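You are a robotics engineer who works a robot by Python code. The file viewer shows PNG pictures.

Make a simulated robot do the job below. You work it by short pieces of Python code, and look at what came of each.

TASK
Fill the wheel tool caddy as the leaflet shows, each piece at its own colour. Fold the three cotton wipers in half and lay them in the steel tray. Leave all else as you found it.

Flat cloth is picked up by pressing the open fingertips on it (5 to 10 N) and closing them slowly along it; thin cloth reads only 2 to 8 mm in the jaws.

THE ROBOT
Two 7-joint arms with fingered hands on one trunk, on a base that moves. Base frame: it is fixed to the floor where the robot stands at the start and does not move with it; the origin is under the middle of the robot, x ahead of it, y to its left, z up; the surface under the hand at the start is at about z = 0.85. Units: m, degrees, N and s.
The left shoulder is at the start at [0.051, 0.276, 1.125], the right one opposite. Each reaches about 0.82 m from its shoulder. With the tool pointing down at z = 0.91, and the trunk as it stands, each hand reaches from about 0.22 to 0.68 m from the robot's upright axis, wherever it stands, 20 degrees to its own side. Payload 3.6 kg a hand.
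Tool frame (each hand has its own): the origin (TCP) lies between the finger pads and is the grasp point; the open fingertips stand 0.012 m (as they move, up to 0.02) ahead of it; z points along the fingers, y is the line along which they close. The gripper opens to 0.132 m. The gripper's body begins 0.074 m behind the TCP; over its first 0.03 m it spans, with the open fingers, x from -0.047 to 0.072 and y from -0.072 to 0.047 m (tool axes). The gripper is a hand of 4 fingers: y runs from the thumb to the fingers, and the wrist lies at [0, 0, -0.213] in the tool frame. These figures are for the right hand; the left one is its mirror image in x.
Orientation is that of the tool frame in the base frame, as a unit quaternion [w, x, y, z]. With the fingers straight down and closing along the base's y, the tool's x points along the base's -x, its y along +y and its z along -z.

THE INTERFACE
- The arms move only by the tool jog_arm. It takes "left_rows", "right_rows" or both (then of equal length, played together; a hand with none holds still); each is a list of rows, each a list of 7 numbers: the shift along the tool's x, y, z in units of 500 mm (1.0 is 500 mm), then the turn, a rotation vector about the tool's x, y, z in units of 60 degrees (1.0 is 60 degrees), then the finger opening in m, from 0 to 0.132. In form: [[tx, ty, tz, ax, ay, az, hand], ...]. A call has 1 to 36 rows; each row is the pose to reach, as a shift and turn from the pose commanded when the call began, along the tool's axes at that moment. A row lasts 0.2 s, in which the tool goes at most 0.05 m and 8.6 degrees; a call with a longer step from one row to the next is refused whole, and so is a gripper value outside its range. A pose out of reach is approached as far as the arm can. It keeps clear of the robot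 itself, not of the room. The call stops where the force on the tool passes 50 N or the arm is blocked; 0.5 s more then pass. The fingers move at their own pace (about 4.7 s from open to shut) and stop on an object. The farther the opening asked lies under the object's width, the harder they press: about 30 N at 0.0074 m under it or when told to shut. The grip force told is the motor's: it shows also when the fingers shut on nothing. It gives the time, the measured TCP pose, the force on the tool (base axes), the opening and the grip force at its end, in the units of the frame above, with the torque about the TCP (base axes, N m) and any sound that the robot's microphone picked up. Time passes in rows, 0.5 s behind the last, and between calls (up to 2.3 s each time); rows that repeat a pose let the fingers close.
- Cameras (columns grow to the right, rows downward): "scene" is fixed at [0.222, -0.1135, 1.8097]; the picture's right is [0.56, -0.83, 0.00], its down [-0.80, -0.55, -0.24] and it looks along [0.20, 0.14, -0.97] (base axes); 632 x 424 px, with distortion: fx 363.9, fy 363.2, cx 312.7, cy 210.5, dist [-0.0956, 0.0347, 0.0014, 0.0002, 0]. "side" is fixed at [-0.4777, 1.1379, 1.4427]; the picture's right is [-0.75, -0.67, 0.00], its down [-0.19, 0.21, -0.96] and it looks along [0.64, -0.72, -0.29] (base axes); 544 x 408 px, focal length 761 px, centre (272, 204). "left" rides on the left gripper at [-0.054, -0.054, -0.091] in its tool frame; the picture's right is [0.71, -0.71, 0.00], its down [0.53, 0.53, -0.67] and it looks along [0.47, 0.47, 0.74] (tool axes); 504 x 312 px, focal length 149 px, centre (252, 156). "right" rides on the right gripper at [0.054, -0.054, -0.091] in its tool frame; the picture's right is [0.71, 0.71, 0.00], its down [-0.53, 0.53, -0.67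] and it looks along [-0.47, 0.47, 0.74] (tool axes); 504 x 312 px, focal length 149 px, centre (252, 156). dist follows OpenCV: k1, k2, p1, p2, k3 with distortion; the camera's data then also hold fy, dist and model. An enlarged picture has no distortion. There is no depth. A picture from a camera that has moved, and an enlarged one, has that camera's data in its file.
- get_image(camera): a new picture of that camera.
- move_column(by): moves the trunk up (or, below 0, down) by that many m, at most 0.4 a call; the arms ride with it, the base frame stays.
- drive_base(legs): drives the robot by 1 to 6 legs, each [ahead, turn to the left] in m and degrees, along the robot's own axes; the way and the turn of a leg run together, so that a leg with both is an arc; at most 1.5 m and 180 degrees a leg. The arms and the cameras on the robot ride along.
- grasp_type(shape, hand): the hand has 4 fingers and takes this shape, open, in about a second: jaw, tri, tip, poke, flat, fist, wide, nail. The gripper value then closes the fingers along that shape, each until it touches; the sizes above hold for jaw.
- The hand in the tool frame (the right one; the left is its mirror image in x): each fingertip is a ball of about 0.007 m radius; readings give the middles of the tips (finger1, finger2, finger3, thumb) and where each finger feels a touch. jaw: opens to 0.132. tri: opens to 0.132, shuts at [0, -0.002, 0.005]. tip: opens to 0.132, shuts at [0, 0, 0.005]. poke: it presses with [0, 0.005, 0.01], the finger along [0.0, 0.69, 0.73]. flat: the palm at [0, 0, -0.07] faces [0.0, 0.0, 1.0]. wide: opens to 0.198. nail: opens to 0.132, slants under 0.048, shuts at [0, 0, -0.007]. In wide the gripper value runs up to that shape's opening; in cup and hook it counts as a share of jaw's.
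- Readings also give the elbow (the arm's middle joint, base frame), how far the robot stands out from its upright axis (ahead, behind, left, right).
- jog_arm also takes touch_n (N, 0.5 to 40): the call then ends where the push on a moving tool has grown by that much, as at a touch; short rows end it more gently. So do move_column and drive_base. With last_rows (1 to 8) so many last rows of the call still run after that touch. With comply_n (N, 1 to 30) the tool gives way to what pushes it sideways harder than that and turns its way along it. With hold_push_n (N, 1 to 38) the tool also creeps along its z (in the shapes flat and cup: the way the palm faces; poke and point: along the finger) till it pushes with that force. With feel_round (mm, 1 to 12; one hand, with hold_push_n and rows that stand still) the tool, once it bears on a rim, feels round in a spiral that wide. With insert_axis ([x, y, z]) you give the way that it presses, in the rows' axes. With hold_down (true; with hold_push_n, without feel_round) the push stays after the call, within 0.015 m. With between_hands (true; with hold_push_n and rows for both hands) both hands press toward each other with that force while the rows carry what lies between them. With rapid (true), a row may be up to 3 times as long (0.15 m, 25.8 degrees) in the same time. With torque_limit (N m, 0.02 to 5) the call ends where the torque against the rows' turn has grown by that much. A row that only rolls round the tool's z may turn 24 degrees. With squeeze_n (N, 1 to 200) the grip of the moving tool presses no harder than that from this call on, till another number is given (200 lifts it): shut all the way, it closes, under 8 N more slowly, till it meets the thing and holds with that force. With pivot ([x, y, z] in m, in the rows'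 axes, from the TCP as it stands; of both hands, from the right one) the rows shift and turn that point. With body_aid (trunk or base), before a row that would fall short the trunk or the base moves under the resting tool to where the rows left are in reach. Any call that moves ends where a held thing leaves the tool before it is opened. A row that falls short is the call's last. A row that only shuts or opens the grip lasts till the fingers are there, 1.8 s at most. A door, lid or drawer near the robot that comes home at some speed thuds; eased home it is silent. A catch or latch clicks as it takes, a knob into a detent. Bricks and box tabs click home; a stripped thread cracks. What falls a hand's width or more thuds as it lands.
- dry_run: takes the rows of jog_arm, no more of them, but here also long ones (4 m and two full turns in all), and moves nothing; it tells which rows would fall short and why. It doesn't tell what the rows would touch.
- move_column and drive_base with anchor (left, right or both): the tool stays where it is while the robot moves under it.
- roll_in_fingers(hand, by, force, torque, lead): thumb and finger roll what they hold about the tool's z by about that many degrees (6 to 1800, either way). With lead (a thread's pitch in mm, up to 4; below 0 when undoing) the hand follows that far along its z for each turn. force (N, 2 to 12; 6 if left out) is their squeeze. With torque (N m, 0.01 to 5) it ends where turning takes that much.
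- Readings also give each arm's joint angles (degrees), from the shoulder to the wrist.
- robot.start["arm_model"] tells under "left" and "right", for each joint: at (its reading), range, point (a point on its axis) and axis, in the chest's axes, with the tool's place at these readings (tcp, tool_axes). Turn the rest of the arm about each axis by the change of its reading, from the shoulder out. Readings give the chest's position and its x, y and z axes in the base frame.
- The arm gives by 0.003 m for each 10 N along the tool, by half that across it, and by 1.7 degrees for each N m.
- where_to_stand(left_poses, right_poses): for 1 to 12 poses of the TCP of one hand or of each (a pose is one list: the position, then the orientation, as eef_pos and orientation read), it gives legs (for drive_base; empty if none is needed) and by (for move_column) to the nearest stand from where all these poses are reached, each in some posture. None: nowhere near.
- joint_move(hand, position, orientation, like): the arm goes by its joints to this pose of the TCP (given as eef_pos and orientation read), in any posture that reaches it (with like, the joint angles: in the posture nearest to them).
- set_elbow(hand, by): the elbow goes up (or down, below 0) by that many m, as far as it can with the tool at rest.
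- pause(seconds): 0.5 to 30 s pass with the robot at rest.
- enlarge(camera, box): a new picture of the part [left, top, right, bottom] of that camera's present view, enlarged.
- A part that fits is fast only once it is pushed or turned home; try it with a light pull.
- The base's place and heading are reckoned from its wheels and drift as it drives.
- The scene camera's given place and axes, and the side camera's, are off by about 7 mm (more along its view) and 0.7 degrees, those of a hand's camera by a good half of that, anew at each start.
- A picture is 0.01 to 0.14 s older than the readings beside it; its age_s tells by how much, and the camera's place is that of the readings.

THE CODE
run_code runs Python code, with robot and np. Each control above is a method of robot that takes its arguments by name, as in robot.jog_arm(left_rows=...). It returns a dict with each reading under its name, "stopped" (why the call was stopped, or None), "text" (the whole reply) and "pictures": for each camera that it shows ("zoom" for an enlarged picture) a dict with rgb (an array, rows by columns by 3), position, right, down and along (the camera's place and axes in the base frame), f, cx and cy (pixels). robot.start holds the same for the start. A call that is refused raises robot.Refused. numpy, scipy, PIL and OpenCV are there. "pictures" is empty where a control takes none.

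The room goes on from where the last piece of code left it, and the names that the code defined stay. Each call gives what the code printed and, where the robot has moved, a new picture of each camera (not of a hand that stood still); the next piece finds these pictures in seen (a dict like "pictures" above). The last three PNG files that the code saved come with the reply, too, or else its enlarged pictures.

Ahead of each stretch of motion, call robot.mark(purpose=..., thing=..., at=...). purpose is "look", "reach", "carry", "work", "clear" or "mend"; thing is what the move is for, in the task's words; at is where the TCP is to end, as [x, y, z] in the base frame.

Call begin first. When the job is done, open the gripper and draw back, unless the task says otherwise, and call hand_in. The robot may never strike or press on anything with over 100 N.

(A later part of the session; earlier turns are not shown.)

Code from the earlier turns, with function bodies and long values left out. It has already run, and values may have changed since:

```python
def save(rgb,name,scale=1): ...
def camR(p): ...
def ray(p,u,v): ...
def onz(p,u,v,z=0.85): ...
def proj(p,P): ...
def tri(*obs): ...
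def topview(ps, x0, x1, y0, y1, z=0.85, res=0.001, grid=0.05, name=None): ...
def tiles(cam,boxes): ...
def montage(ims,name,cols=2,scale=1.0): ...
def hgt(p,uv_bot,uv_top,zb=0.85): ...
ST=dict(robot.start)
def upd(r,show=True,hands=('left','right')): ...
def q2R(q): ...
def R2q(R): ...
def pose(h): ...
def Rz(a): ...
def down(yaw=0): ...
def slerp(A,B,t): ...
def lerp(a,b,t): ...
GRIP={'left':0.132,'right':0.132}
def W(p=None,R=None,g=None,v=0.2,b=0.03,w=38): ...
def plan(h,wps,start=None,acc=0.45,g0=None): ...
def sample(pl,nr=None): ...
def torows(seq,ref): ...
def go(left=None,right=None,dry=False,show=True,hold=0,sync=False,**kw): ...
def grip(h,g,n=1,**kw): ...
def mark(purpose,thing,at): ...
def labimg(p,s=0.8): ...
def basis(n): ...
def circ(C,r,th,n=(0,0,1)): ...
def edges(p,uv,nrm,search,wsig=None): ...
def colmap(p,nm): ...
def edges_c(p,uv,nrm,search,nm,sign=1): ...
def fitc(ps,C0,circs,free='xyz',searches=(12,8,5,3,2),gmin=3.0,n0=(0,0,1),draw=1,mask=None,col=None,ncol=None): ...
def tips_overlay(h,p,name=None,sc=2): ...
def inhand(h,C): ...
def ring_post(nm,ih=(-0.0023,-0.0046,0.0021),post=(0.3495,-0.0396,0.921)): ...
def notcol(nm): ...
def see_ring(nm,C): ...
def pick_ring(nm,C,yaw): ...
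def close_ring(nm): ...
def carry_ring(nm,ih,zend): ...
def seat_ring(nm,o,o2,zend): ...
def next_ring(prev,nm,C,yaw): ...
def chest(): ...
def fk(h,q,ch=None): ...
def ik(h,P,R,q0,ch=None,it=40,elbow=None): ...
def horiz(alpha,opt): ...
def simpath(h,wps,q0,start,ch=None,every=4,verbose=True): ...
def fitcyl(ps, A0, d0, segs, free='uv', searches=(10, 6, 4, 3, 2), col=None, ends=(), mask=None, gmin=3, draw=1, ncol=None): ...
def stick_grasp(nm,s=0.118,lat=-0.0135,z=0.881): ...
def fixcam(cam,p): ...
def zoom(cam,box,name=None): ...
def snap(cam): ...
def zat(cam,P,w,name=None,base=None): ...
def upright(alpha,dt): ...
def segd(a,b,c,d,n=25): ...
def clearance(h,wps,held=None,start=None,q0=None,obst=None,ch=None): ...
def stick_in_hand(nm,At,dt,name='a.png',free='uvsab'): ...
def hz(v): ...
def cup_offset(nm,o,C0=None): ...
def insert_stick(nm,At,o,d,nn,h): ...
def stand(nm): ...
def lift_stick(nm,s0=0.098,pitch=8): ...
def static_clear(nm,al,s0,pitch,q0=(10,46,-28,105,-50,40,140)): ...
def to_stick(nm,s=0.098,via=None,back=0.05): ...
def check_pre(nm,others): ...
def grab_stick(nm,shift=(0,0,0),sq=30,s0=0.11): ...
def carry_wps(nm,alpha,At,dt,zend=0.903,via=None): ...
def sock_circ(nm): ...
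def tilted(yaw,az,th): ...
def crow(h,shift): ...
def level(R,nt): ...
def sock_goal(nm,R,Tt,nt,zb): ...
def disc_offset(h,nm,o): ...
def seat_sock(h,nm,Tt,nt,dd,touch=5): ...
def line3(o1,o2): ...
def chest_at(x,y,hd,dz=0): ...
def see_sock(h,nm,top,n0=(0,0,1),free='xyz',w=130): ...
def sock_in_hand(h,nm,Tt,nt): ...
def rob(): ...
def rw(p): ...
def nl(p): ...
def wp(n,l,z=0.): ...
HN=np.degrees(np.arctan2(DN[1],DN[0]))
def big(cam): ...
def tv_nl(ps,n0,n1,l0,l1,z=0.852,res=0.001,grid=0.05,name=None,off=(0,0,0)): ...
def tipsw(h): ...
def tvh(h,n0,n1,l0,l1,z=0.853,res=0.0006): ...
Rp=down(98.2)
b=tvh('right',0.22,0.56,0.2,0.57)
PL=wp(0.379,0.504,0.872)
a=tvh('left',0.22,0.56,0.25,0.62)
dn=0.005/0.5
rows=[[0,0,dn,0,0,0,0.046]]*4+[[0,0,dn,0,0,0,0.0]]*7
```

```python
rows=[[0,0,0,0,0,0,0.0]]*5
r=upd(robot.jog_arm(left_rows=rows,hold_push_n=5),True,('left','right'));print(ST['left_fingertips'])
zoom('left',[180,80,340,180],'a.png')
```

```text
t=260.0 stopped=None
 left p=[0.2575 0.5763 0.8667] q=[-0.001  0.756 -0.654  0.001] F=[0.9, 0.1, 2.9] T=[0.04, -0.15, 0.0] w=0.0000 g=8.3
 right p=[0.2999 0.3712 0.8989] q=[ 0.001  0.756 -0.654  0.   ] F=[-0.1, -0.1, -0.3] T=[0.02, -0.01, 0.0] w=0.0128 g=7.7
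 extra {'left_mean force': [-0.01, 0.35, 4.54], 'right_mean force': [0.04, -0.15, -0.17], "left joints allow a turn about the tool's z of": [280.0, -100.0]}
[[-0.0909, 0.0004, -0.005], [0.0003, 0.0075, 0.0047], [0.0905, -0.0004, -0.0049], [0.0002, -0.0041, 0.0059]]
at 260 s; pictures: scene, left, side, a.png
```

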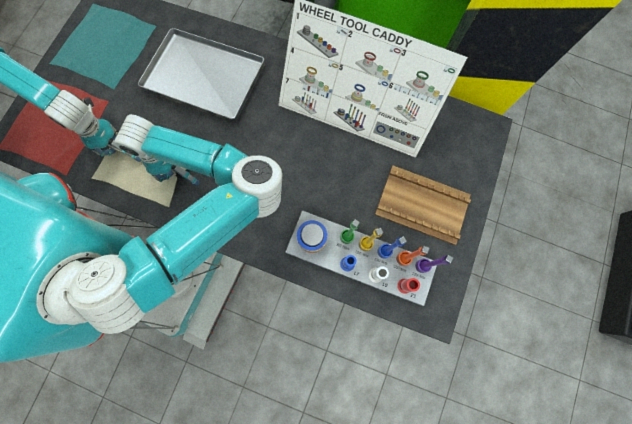

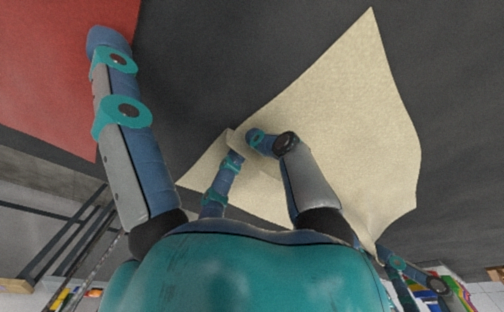

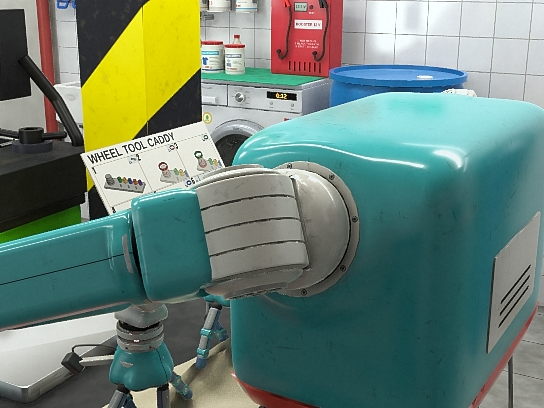

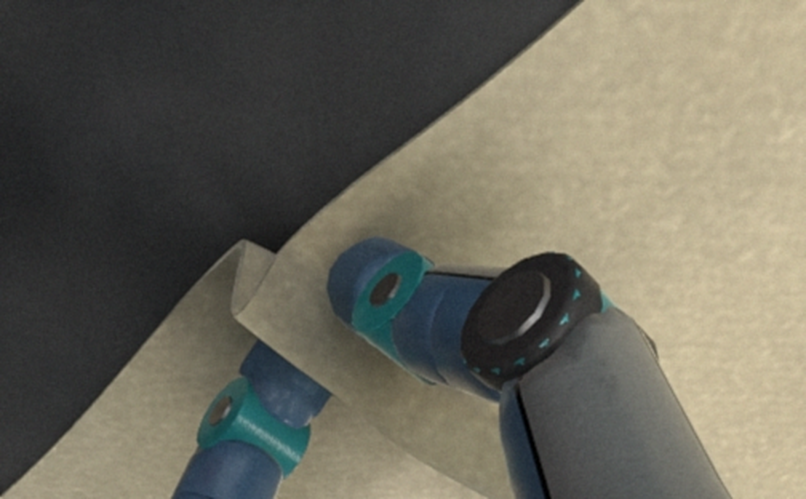

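```python
mark('work','cream cotton wiper',wp(0.42,0.506,1.02))
L0=pose('left')[0];R0=pose('right')[0]
go(left=[W([L0[0],L0[1],0.90],Rp,0.0,v=0.04),W(wp(0.382,0.506,0.985),Rp,0.0,v=0.08),W(wp(0.42,0.504,1.022),Rp,0.0,v=0.08)],
   right=[W([R0[0],R0[1],0.905],Rp,0.0,v=0.0075),W(wp(0.376,0.295,0.982),Rp,0.0,v=0.073),W(wp(0.414,0.293,1.018),Rp,0.0,v=0.08)],sync=True)
print(ST['left_fingertips'],ST['right_fingertips'])
zoom('left',[150,50,410,230],'a.png');zoom('right',[94,50,354,230],'b.png');zoom('side',[0,230,240,408],'c.png')
```

```text
t=264.3 stopped=None
 left p=[0.2959 0.5856 1.02  ] q=[-0.001  0.756 -0.655 -0.001] F=[-0.6, -0.1, 0.2] T=[0.0, -0.08, 0.0] w=0.0000 g=7.7
 right p=[0.3375 0.3787 1.0181] q=[ 0.     0.756 -0.654 -0.002] F=[0.0, -0.2, 0.0] T=[0.03, 0.01, 0.0] w=0.0128 g=7.3
 extra {"left joints allow a turn about the tool's z of": [260.0, -80.0], "right joints allow a turn about the tool's z of": [80.0, -260.0]}
[[-0.0753, 0.0, 0.0035], [0.0003, 0.0075, 0.0047], [0.0751, -0.0003, 0.0039], [0.0002, -0.0041, 0.0059]] [[0.0765, 0.0002, 0.004], [-0.0006, 0.0067, 0.0016], [-0.0755, 0.0003, 0.0042], [0.0003, -0.0083, 0.0031]]
at 265 s; pictures: scene, right, left, side, a.png, b.png, c.png
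```

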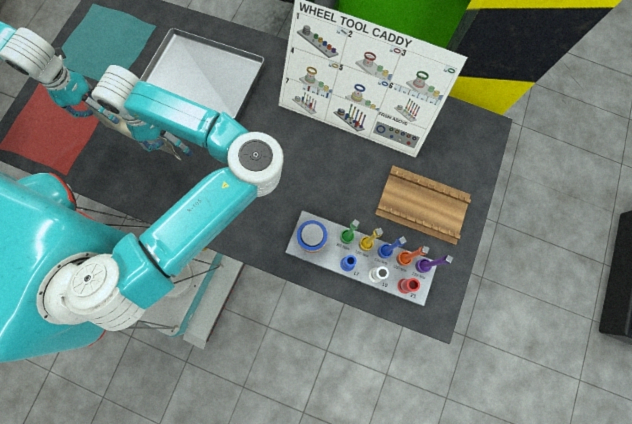

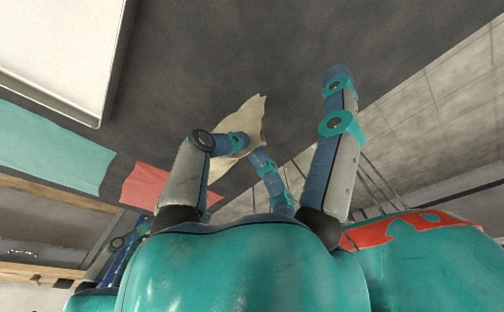

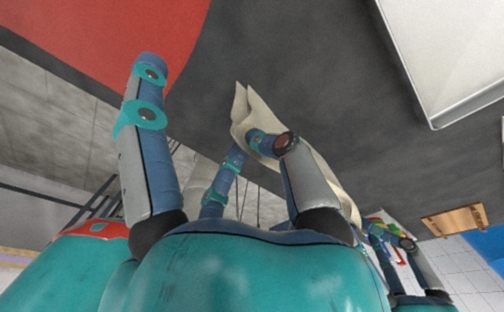

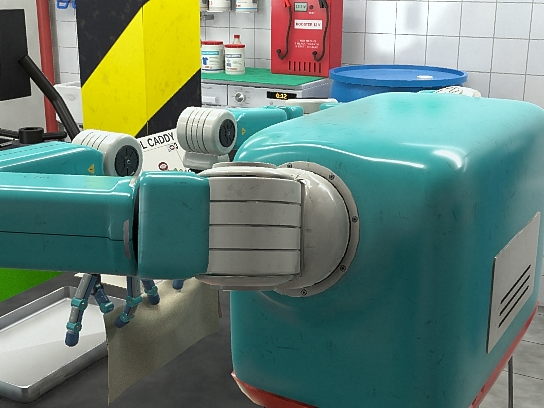

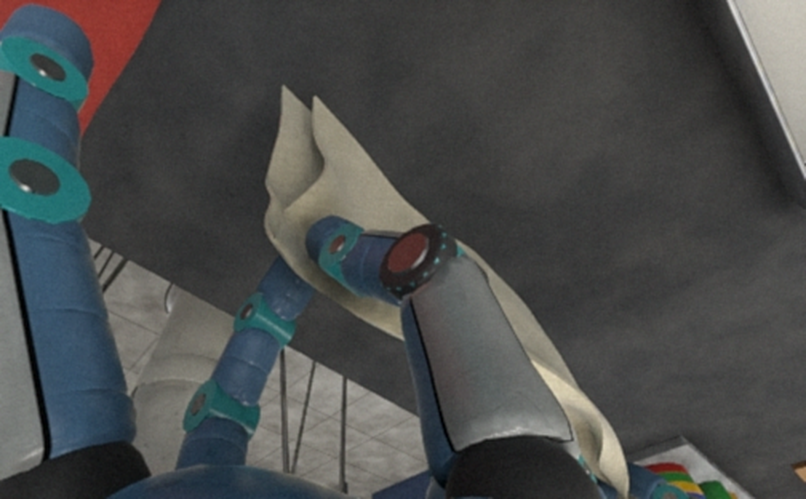

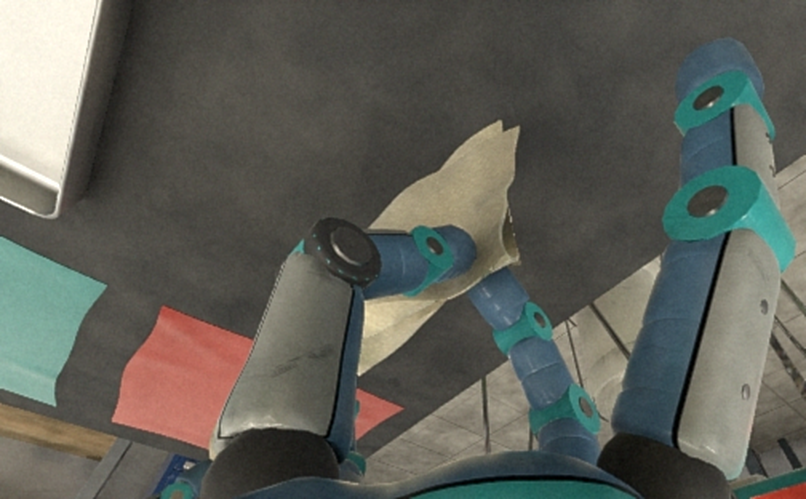

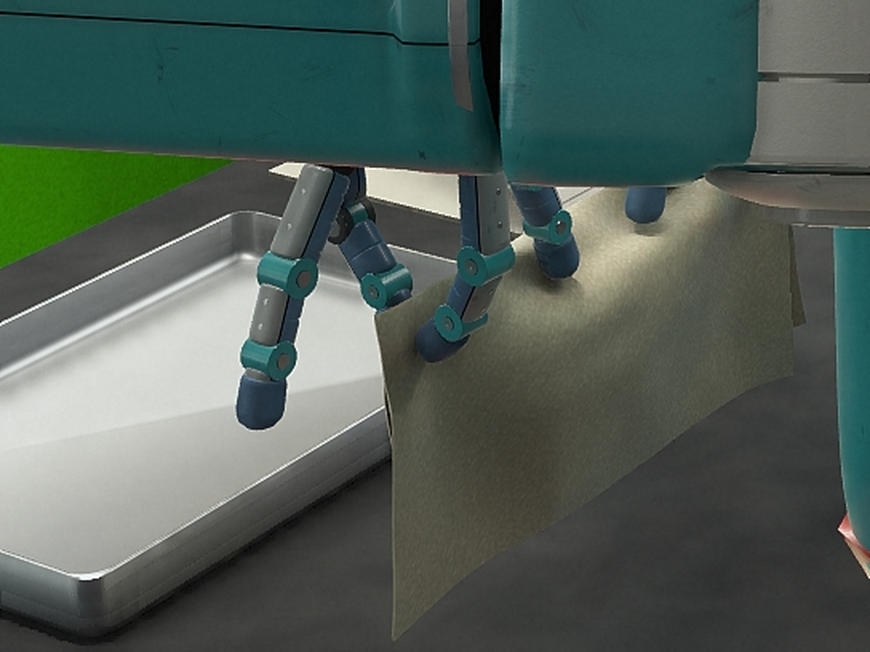

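```python
def TT(th): return tilted(HN+90,HN,th)
lL,lR,dnR=0.4715,0.2595,0.008
mark('carry','cream cotton wiper',wp(0.655,lL,0.878))
go(left=[W(wp(0.62,lL+0.008,1.025),TT(22),0.0,v=0.13),W(wp(0.75,lL,1.005),TT(35),0.0,v=0.11),W(wp(0.762,lL,0.98),TT(35),0.0,v=0.06)],
   right=[W(wp(0.62+dnR-0.004,lR+0.008,1.018),TT(22),0.0,v=0.13),W(wp(0.75+dnR,lR,0.996),TT(35),0.0,v=0.11),W(wp(0.762+dnR,lR,0.969),TT(35),0.0,v=0.06)],sync=True)
print(ST['left_fingertips'],ST['right_fingertips'])
zoom('left',[100,20,410,230],'a.png');zoom('right',[94,20,404,230],'b.png');zoom('side',[0,230,240,408],'c.png')
```

```text
t=269.2 stopped=None
 left p=[0.6362 0.6305 0.9772] q=[-0.233  0.748 -0.593  0.184] F=[-0.3, 0.2, 0.5] T=[-0.04, 0.05, -0.05] w=0.0000 g=7.5
 right p=[0.6921 0.4252 0.9695] q=[-0.236  0.747 -0.592  0.188] F=[-0.2, 0.0, -0.2] T=[0.0, -0.02, -0.01] w=0.0128 g=8.0
 extra {"left joints allow a turn about the tool's z of": [230.0, -120.0], "right joints allow a turn about the tool's z of": [140.0, -220.0]}
[[-0.0753, 0.0, 0.0035], [0.0003, 0.0075, 0.0047], [0.0751, -0.0003, 0.0039], [0.0002, -0.0041, 0.0059]] [[0.0765, 0.0002, 0.004], [-0.0006, 0.0067, 0.0016], [-0.0755, 0.0003, 0.0042], [-0.0004, -0.0089, 0.0031]]
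at 270 s; pictures: scene, right, left, side, a.png, b.png, c.png
```

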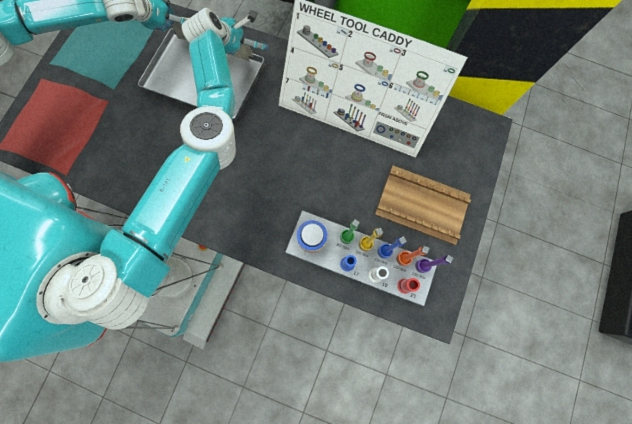

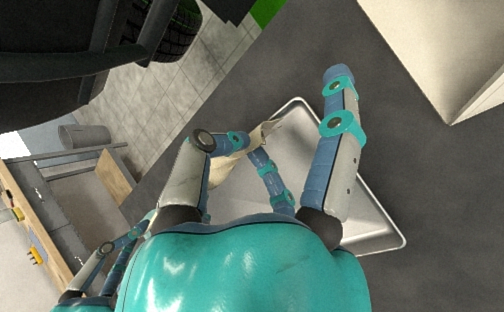

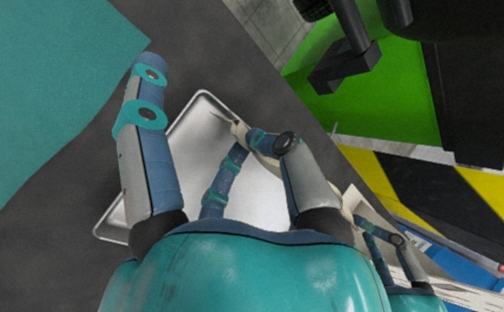

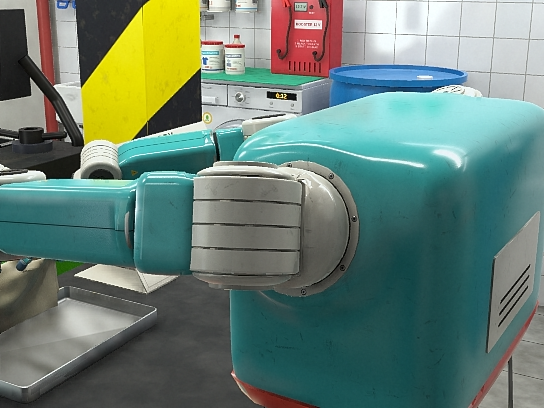

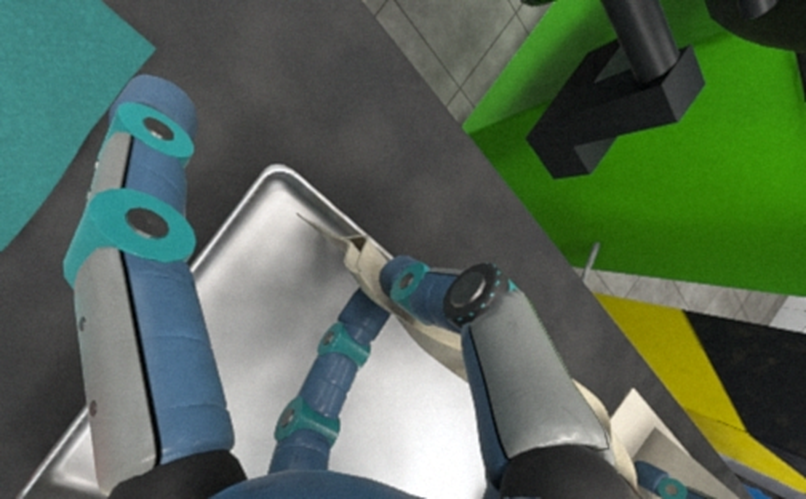

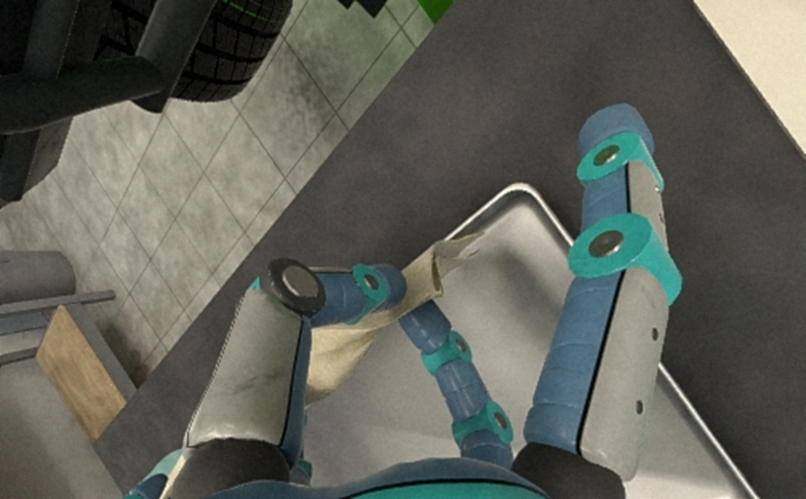

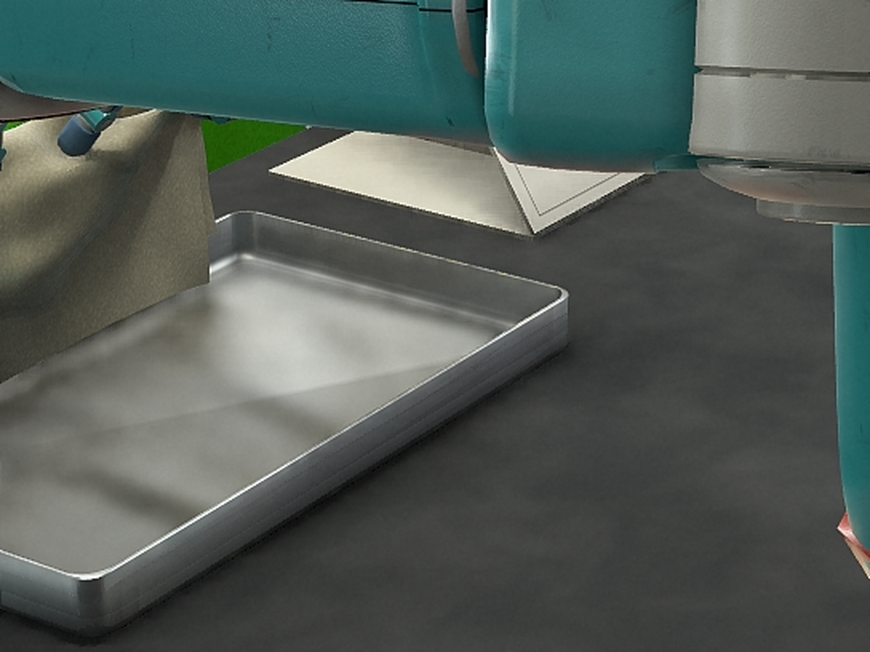

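```python
pz=zoom('side',[0,240,160,360],'a.png')
print(pz['rgb'].shape)
a=tv_nl(big('left'),0.5,0.88,0.3,0.62,z=0.881,res=0.0007);b=tv_nl(big('right'),0.5,0.88,0.12,0.44,z=0.881,res=0.0007)
montage([a,b],'b.png',2,1.0)
z1=zoom('left',[190,85,270,145]);z2=zoom('right',[234,90,314,150]);montage([z1['rgb'],z2['rgb']],'c.png',2,1.3)
```

```text
(408, 544, 3)
at 274 s; pictures: a.png, b.png, c.png
```

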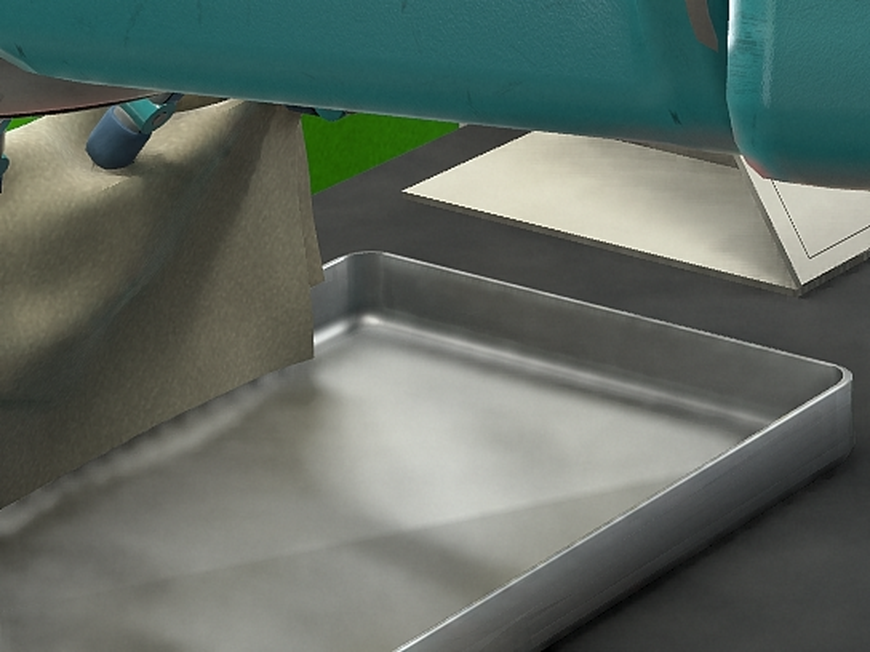

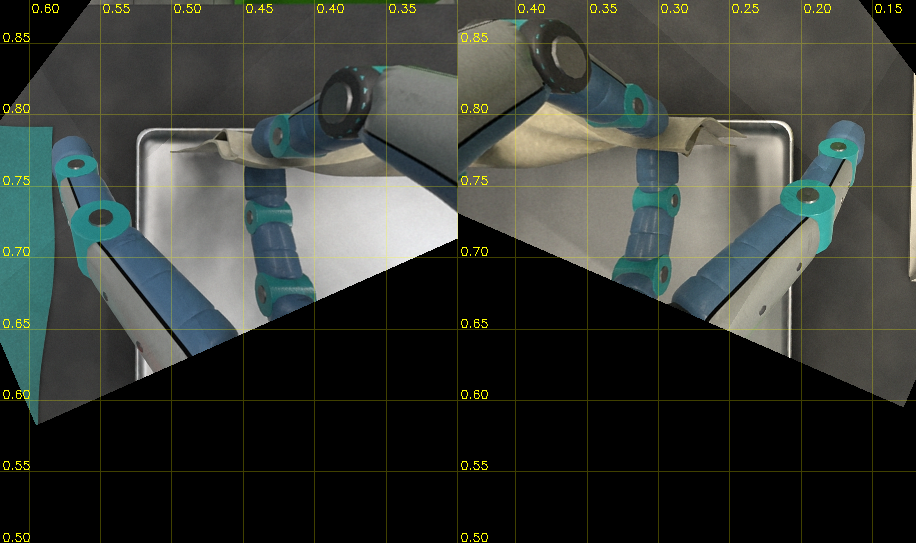

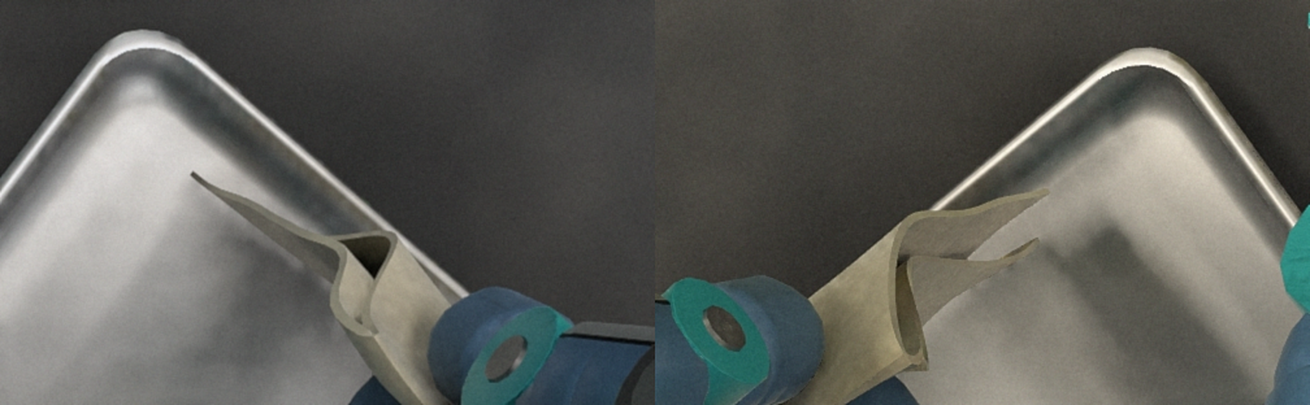

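```python
dnR=0.006
go(left=[W(wp(0.748,lL,0.968),TT(35),0.0,v=0.05,b=0.01),W(wp(0.672,lL,0.888),TT(32),0.0,v=0.07,b=0.015),W(wp(0.651,lL,0.878),TT(32),0.0,v=0.05)],
   right=[W(wp(0.748+dnR,lR,0.961),TT(35),0.0,v=0.05,b=0.01),W(wp(0.672+dnR,lR,0.884),TT(32),0.0,v=0.07,b=0.015),W(wp(0.651+dnR,lR,0.875),TT(32),0.0,v=0.05)],sync=True)
print(ST['left_fingertips'],ST['right_fingertips'])
zoom('left',[100,20,410,230],'a.png');zoom('right',[94,20,404,230],'b.png');zoom('side',[0,255,200,405],'c.png')
```

```text
t=279.5 stopped=None
 left p=[0.5291 0.6056 0.8783] q=[-0.217  0.751 -0.599  0.175] F=[0.2, 0.1, 0.5] T=[-0.01, 0.08, -0.02] w=0.0000 g=7.6
 right p=[0.5819 0.4003 0.8754] q=[-0.215  0.75  -0.601  0.173] F=[-0.1, -0.1, -0.4] T=[0.02, -0.04, 0.01] w=0.0128 g=7.3
 extra {"left joints allow a turn about the tool's z of": [290.0, -120.0], "right joints allow a turn about the tool's z of": [130.0, -280.0]}
[[-0.0753, 0.0, 0.0035], [0.0003, 0.0075, 0.0047], [0.0751, -0.0003, 0.0039], [0.0002, -0.0041, 0.0059]] [[0.0765, 0.0002, 0.004], [-0.0006, 0.0067, 0.0016], [-0.0755, 0.0003, 0.0042], [-0.0004, -0.0089, 0.0031]]
at 280 s; pictures: scene, right, left, side, a.png, b.png, c.png
```

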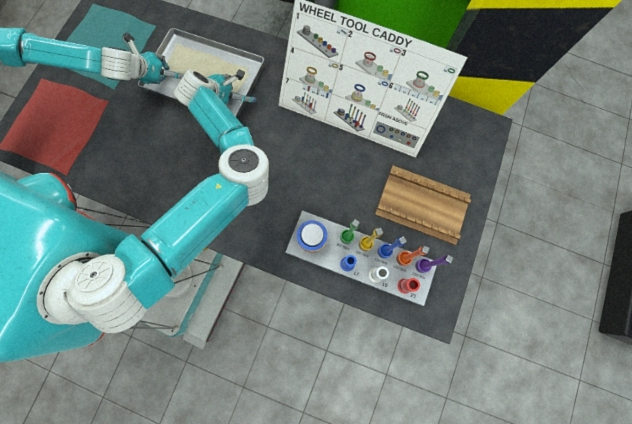

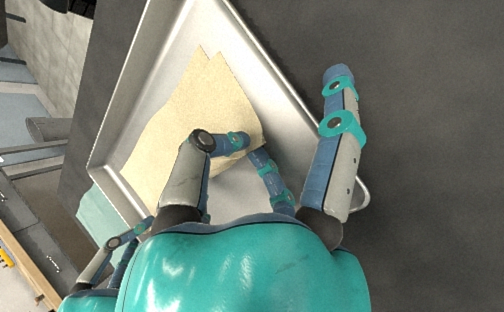

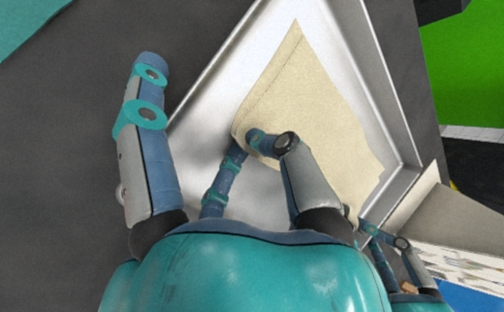

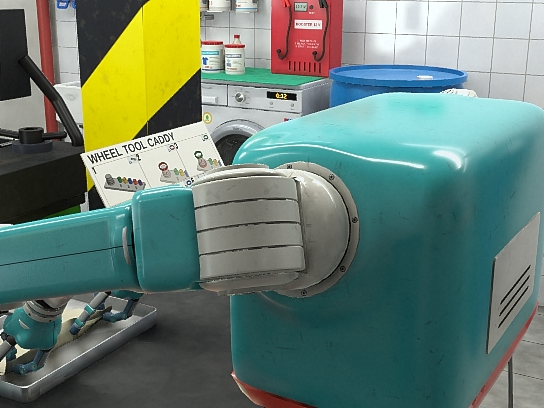

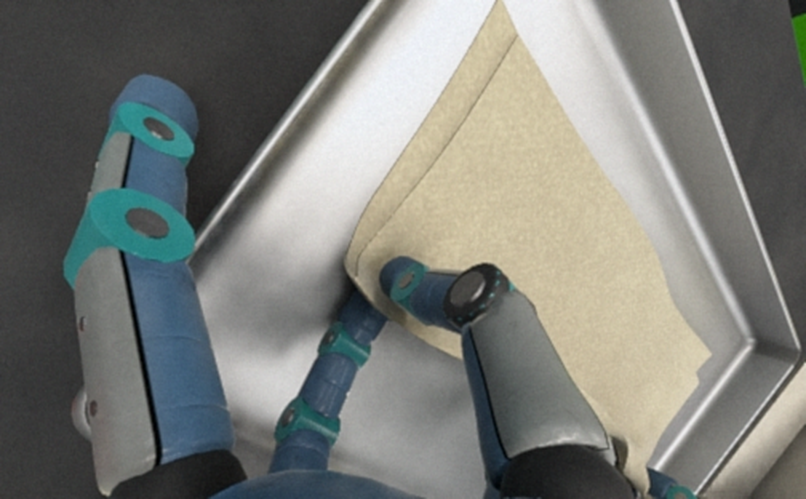

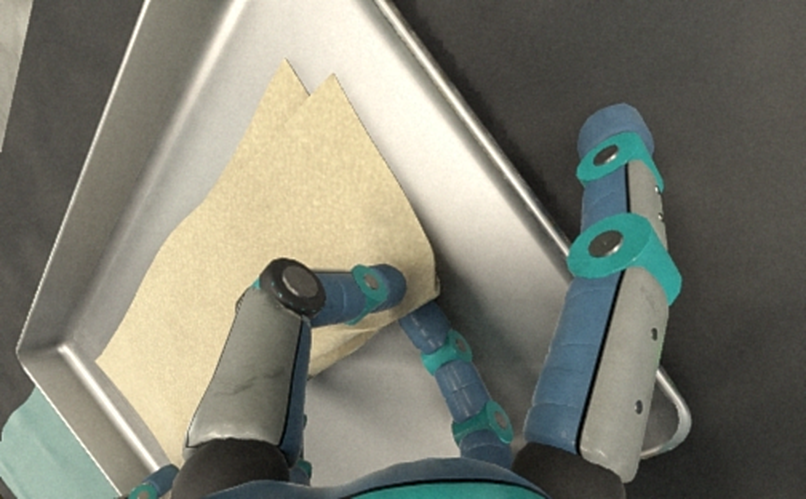

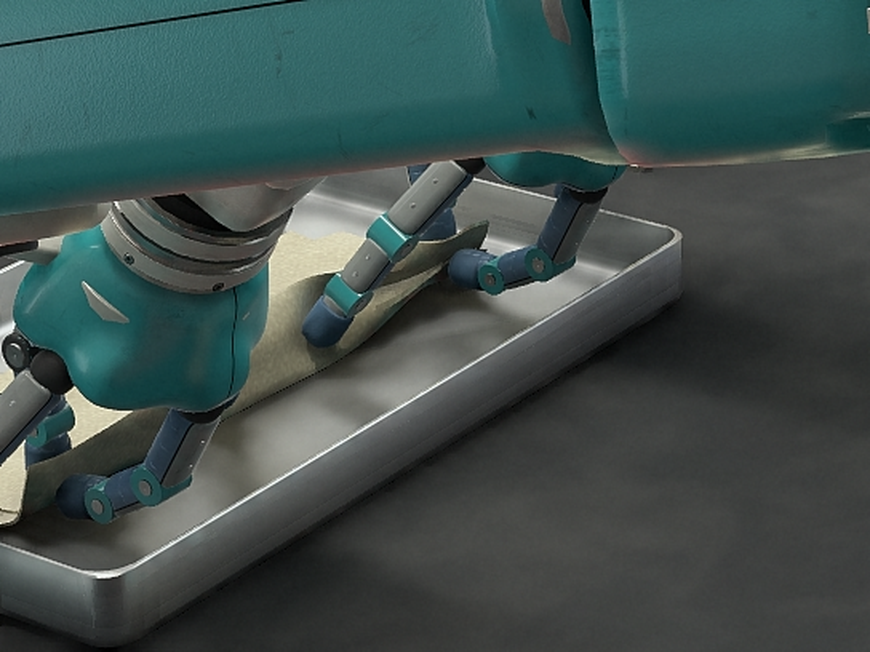

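```python
mark('clear','cream cotton wiper',wp(0.55,lL+0.02,0.98))
def rel(l,dn,z0,out):
    return [W(wp(0.649+dn,l,z0+0.005),TT(32),0.022,v=0.007,b=0.002),W(wp(0.637+dn,l,z0+0.012),TT(32),0.028,v=0.03,b=0.005),W(wp(0.612+dn,l,z0+0.04),TT(30),0.036,v=0.06,b=0.01),W(wp(0.53+dn,l+out,0.985),TT(15),0.05,v=0.13)]
go(left=rel(lL,0,0.878,0.02),right=rel(lR,dnR,0.875,0.0),sync=True)
zoom('side',[0,265,180,400],'c.png')
zoom('scene',[120,15,285,126],'b.png')
```

```text
t=282.8 stopped=None
 left p=[0.4062 0.5977 0.9849] q=[-0.104  0.774 -0.619  0.081] F=[-0.2, -0.2, 0.2] T=[0.02, 0.0, 0.0] w=0.0491 g=0.1
 right p=[0.4646 0.3726 0.9854] q=[-0.102  0.776 -0.617  0.083] F=[-0.1, -0.3, -0.2] T=[0.05, -0.01, 0.01] w=0.0491 g=0.1
 extra {"left joints allow a turn about the tool's z of": [260.0, -100.0], "right joints allow a turn about the tool's z of": [120.0, -250.0]}
at 283 s; pictures: scene, right, left, side, c.png, b.png
```

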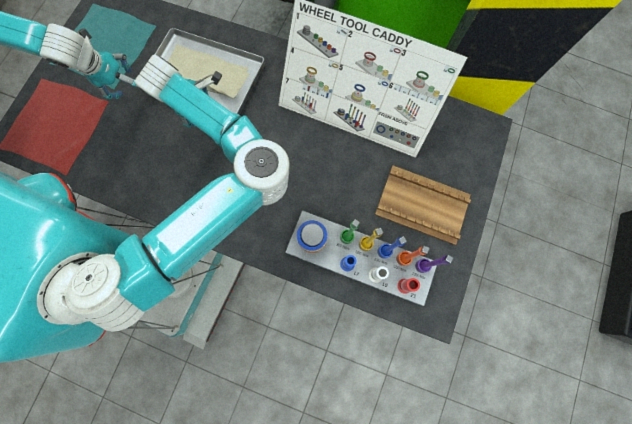

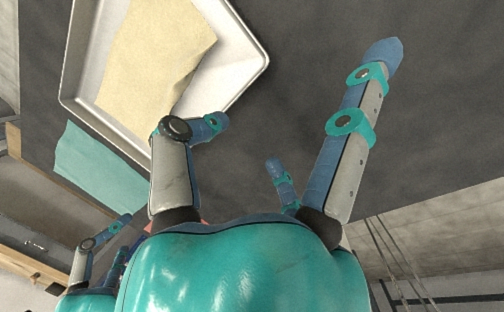

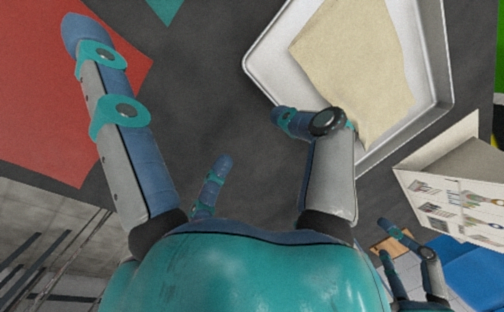

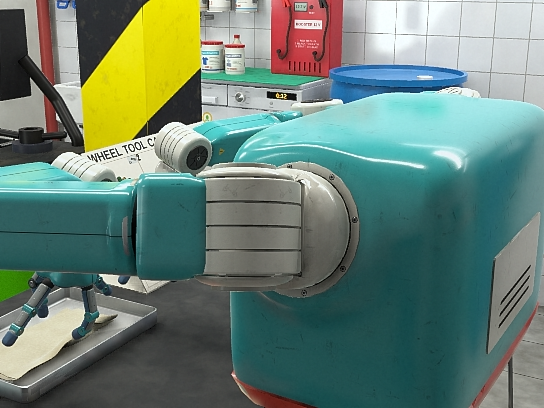

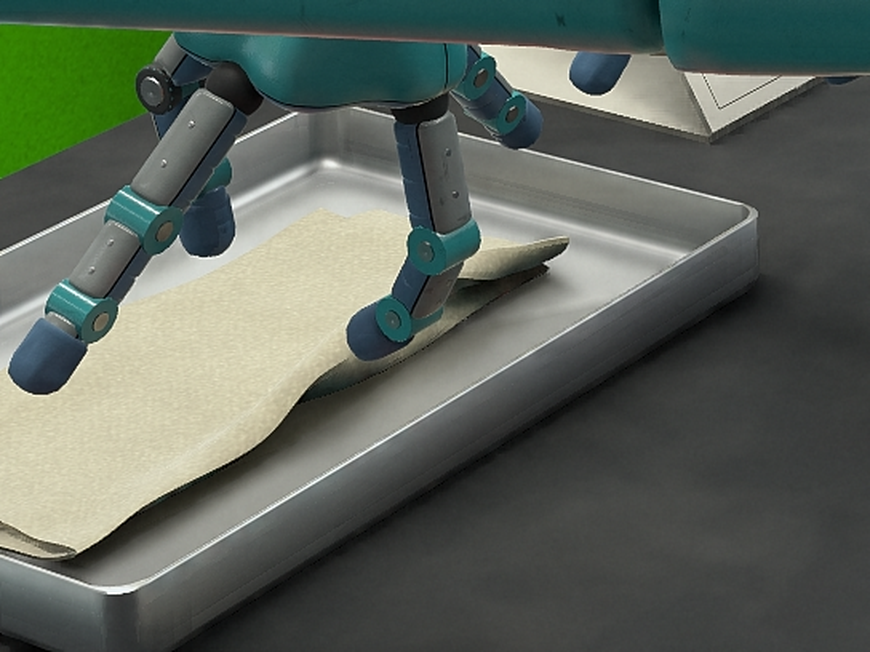

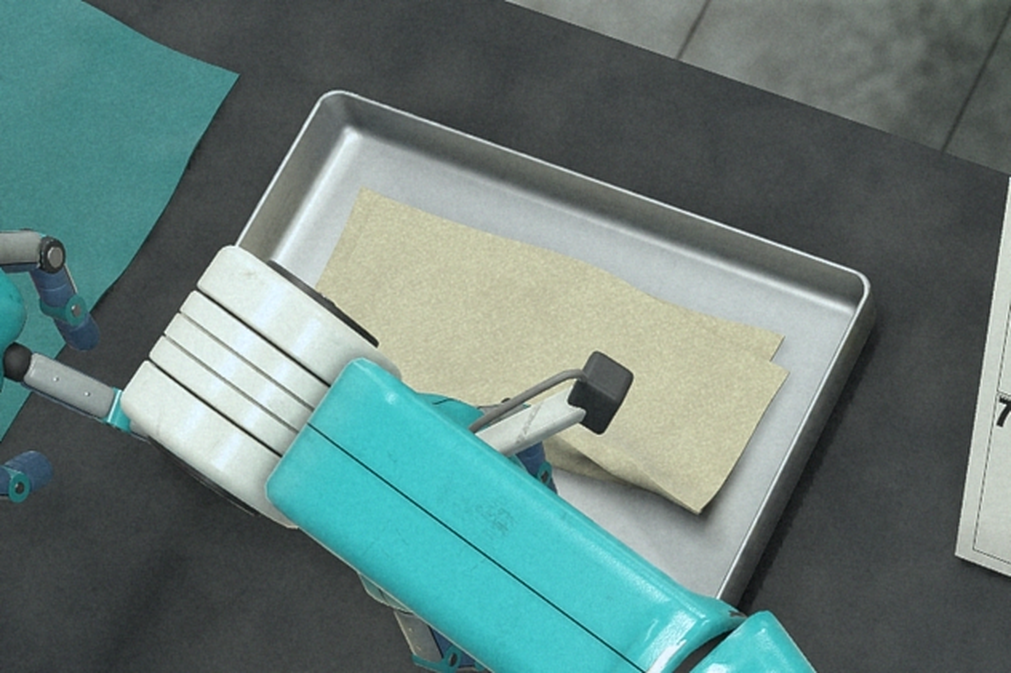

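```python
BL=big('left');BR=big('right')
a=tv_nl(BL,0.55,0.82,0.18,0.56,z=0.856,res=0.0006);b=tv_nl(BR,0.55,0.82,0.18,0.56,z=0.856,res=0.0006)
montage([a,b],'a.png',2,1.0)
zoom('right',[150,10,270,130],'b.png')
zoom('side',[60,300,130,352],'c.png')
```

```text
at 283 s; pictures: a.png, b.png, c.png
```

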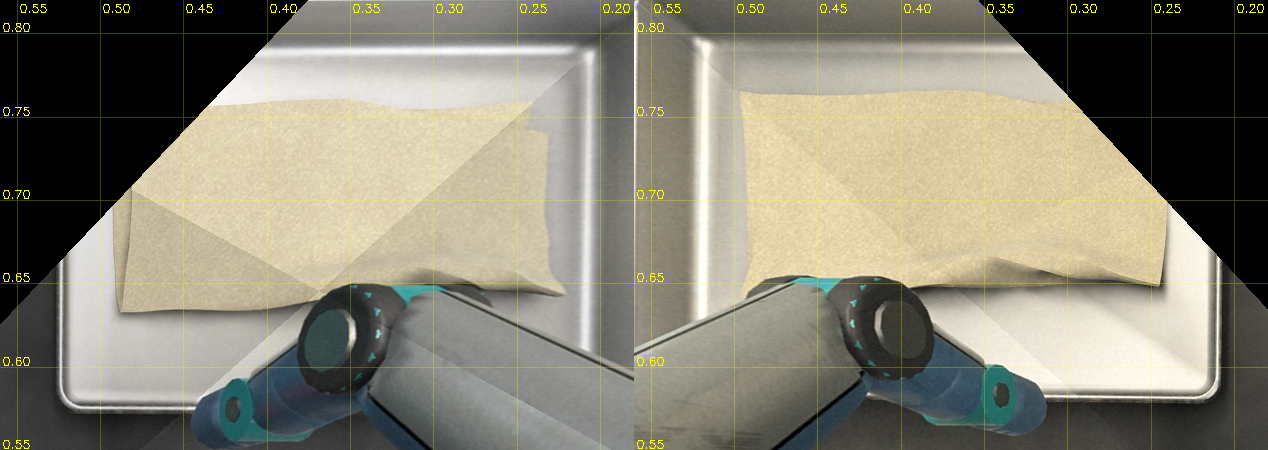

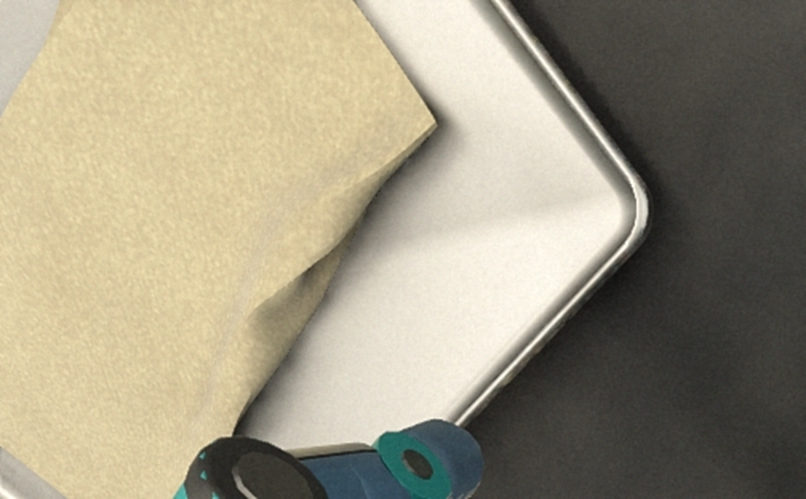

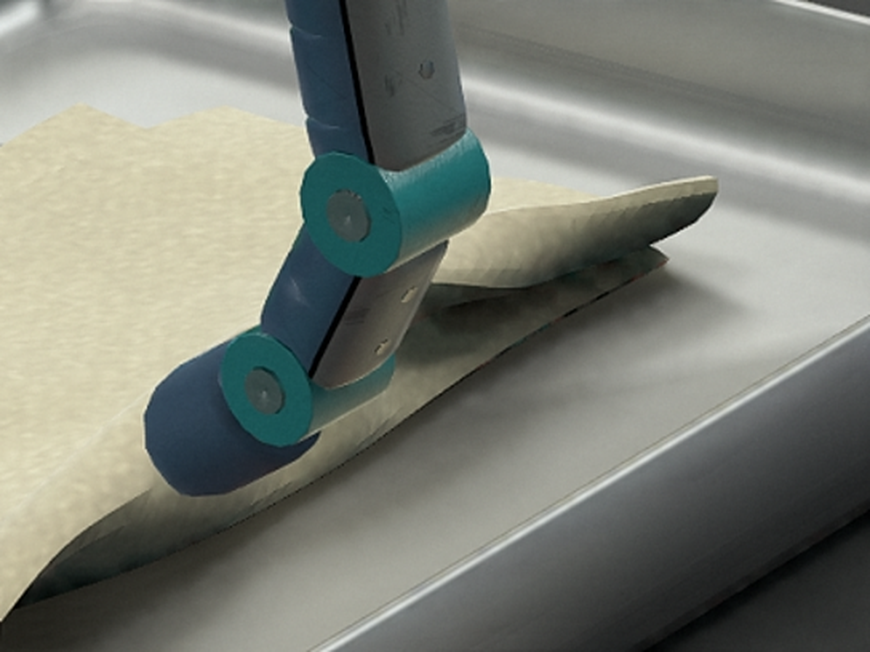

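```python
mark('reach','red cotton wiper',wp(0.382,0.835,0.865))
upd(robot.drive_base(legs=[[0,25.0]]))
print(ST['robot x, y, heading'],nl(rob()[0]),nl(pose('left')[0]),nl(pose('right')[0]))
BL=big('left');BR=big('right')
a=tv_nl(BL,0.2,0.85,0.45,0.95,res=0.0008);b=tv_nl(BR,0.2,0.85,0.45,0.95,res=0.0008)
montage([a,b],'a.png',2,1.0)
```

```text
t=284.6 stopped=None
 left p=[0.3023 0.7401 0.9849] q=[-0.114  0.887 -0.443  0.056] F=[-0.4, 0.0, 0.4] T=[-0.03, -0.04, -0.03] w=0.0491 g=0.0
 right p=[0.4461 0.5571 0.9851] q=[-0.116  0.888 -0.441  0.06 ] F=[0.2, 0.0, -0.1] T=[-0.01, 0.03, 0.0] w=0.0491 g=0.1
[-0.0237, 0.3922, 33.7] [0.0649 0.3875] [0.4606 0.6534] [0.5597 0.4428]
at 285 s; pictures: scene, right, left, side, a.png
```

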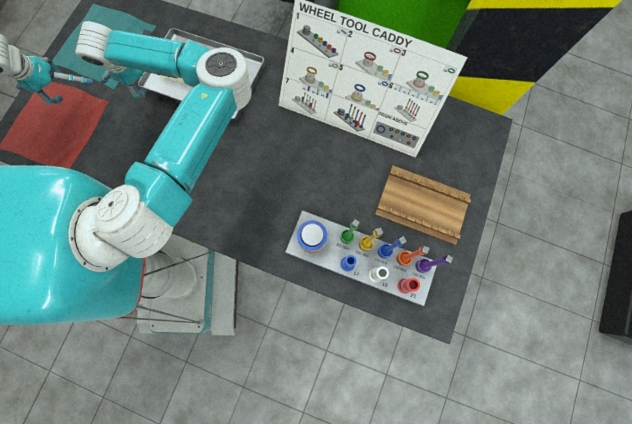

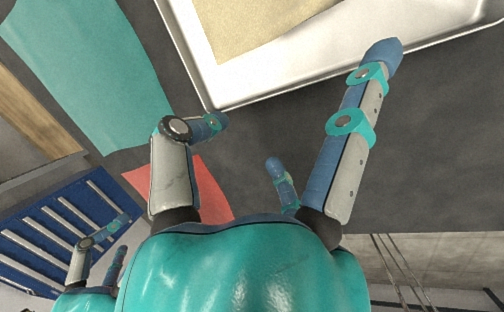

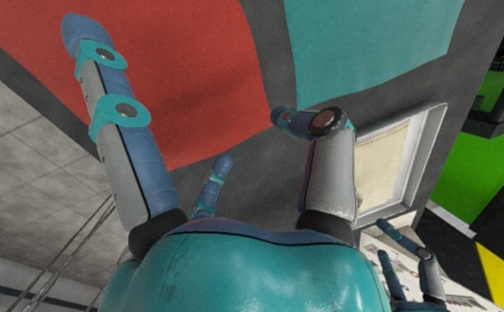

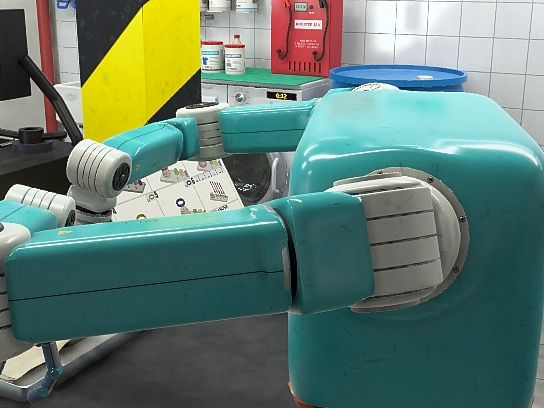

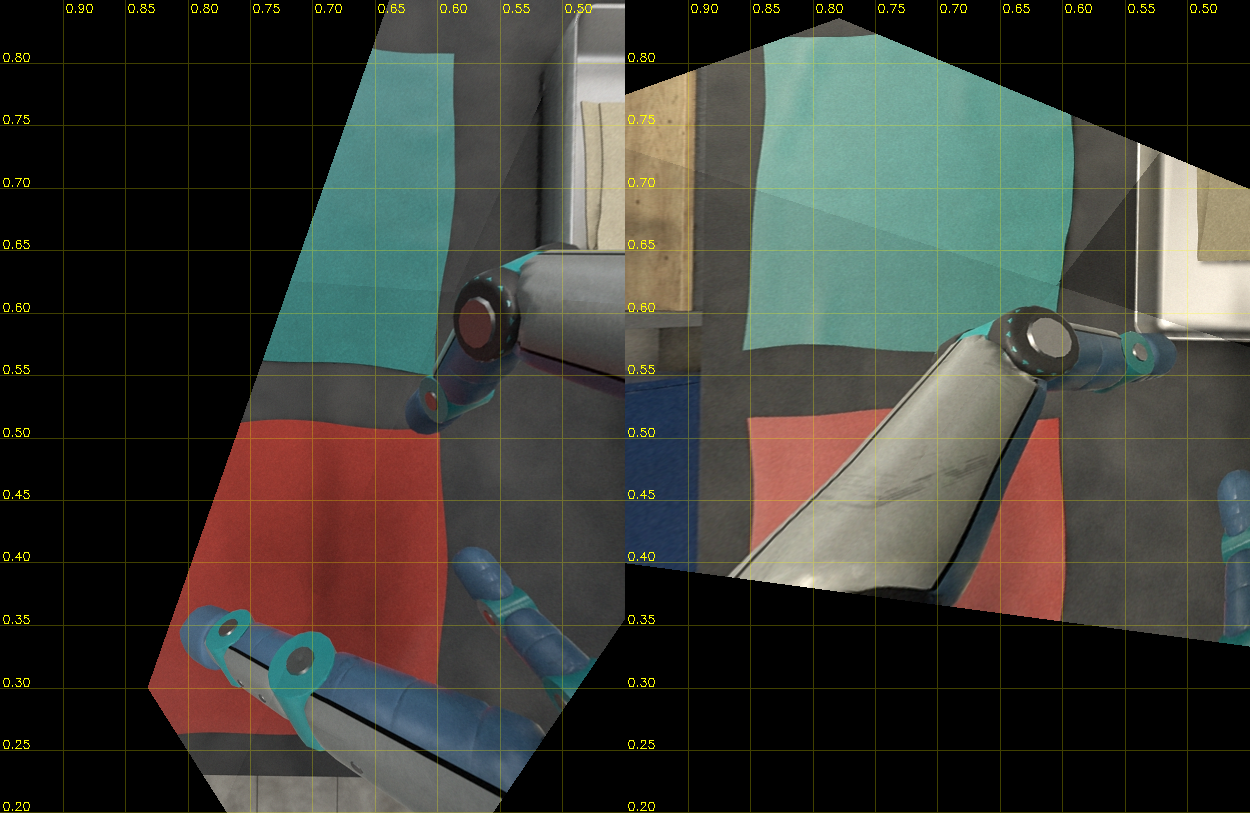

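```python
Rq=down(HN+90)
PL=wp(0.383,0.830,0.873);PR=wp(0.390,0.614,0.870)
wl=[W(PL+[0,0,0.05],Rq,0.068,v=0.15),W(PL,Rq,0.068,v=0.07)];wr=[W(PR+[0,0,0.05],Rq,0.068,v=0.15),W(PR,Rq,0.068,v=0.07)]
go(left=wl,right=wr,sync=True,dry=True)
go(left=[W(PL+[0,0,0.15],Rq,0)],right=[W(PR+[0,0,0.15],Rq,0)],sync=True,dry=True)
```

```text
13 rows: every row is in reach
left fingertips at the last pose, as now bent (base frame): [[0.165, 0.988, 0.882], [0.157, 0.888, 0.867], [0.208, 0.801, 0.882], [0.218, 0.902, 0.868]]
right fingertips at the last pose, as now bent (base frame): [[0.263, 0.594, 0.878], [0.212, 0.678, 0.864], [0.22, 0.779, 0.88], [0.273, 0.692, 0.865]]
8 rows: every row is in reach
left fingertips at the last pose, as now bent (base frame): [[0.165, 0.988, 1.032], [0.156, 0.888, 1.017], [0.208, 0.801, 1.033], [0.218, 0.902, 1.019]]
right fingertips at the last pose, as now bent (base frame): [[0.263, 0.594, 1.028], [0.212, 0.678, 1.014], [0.22, 0.779, 1.03], [0.273, 0.692, 1.015]]
at 285 s; pictures: scene, side
```

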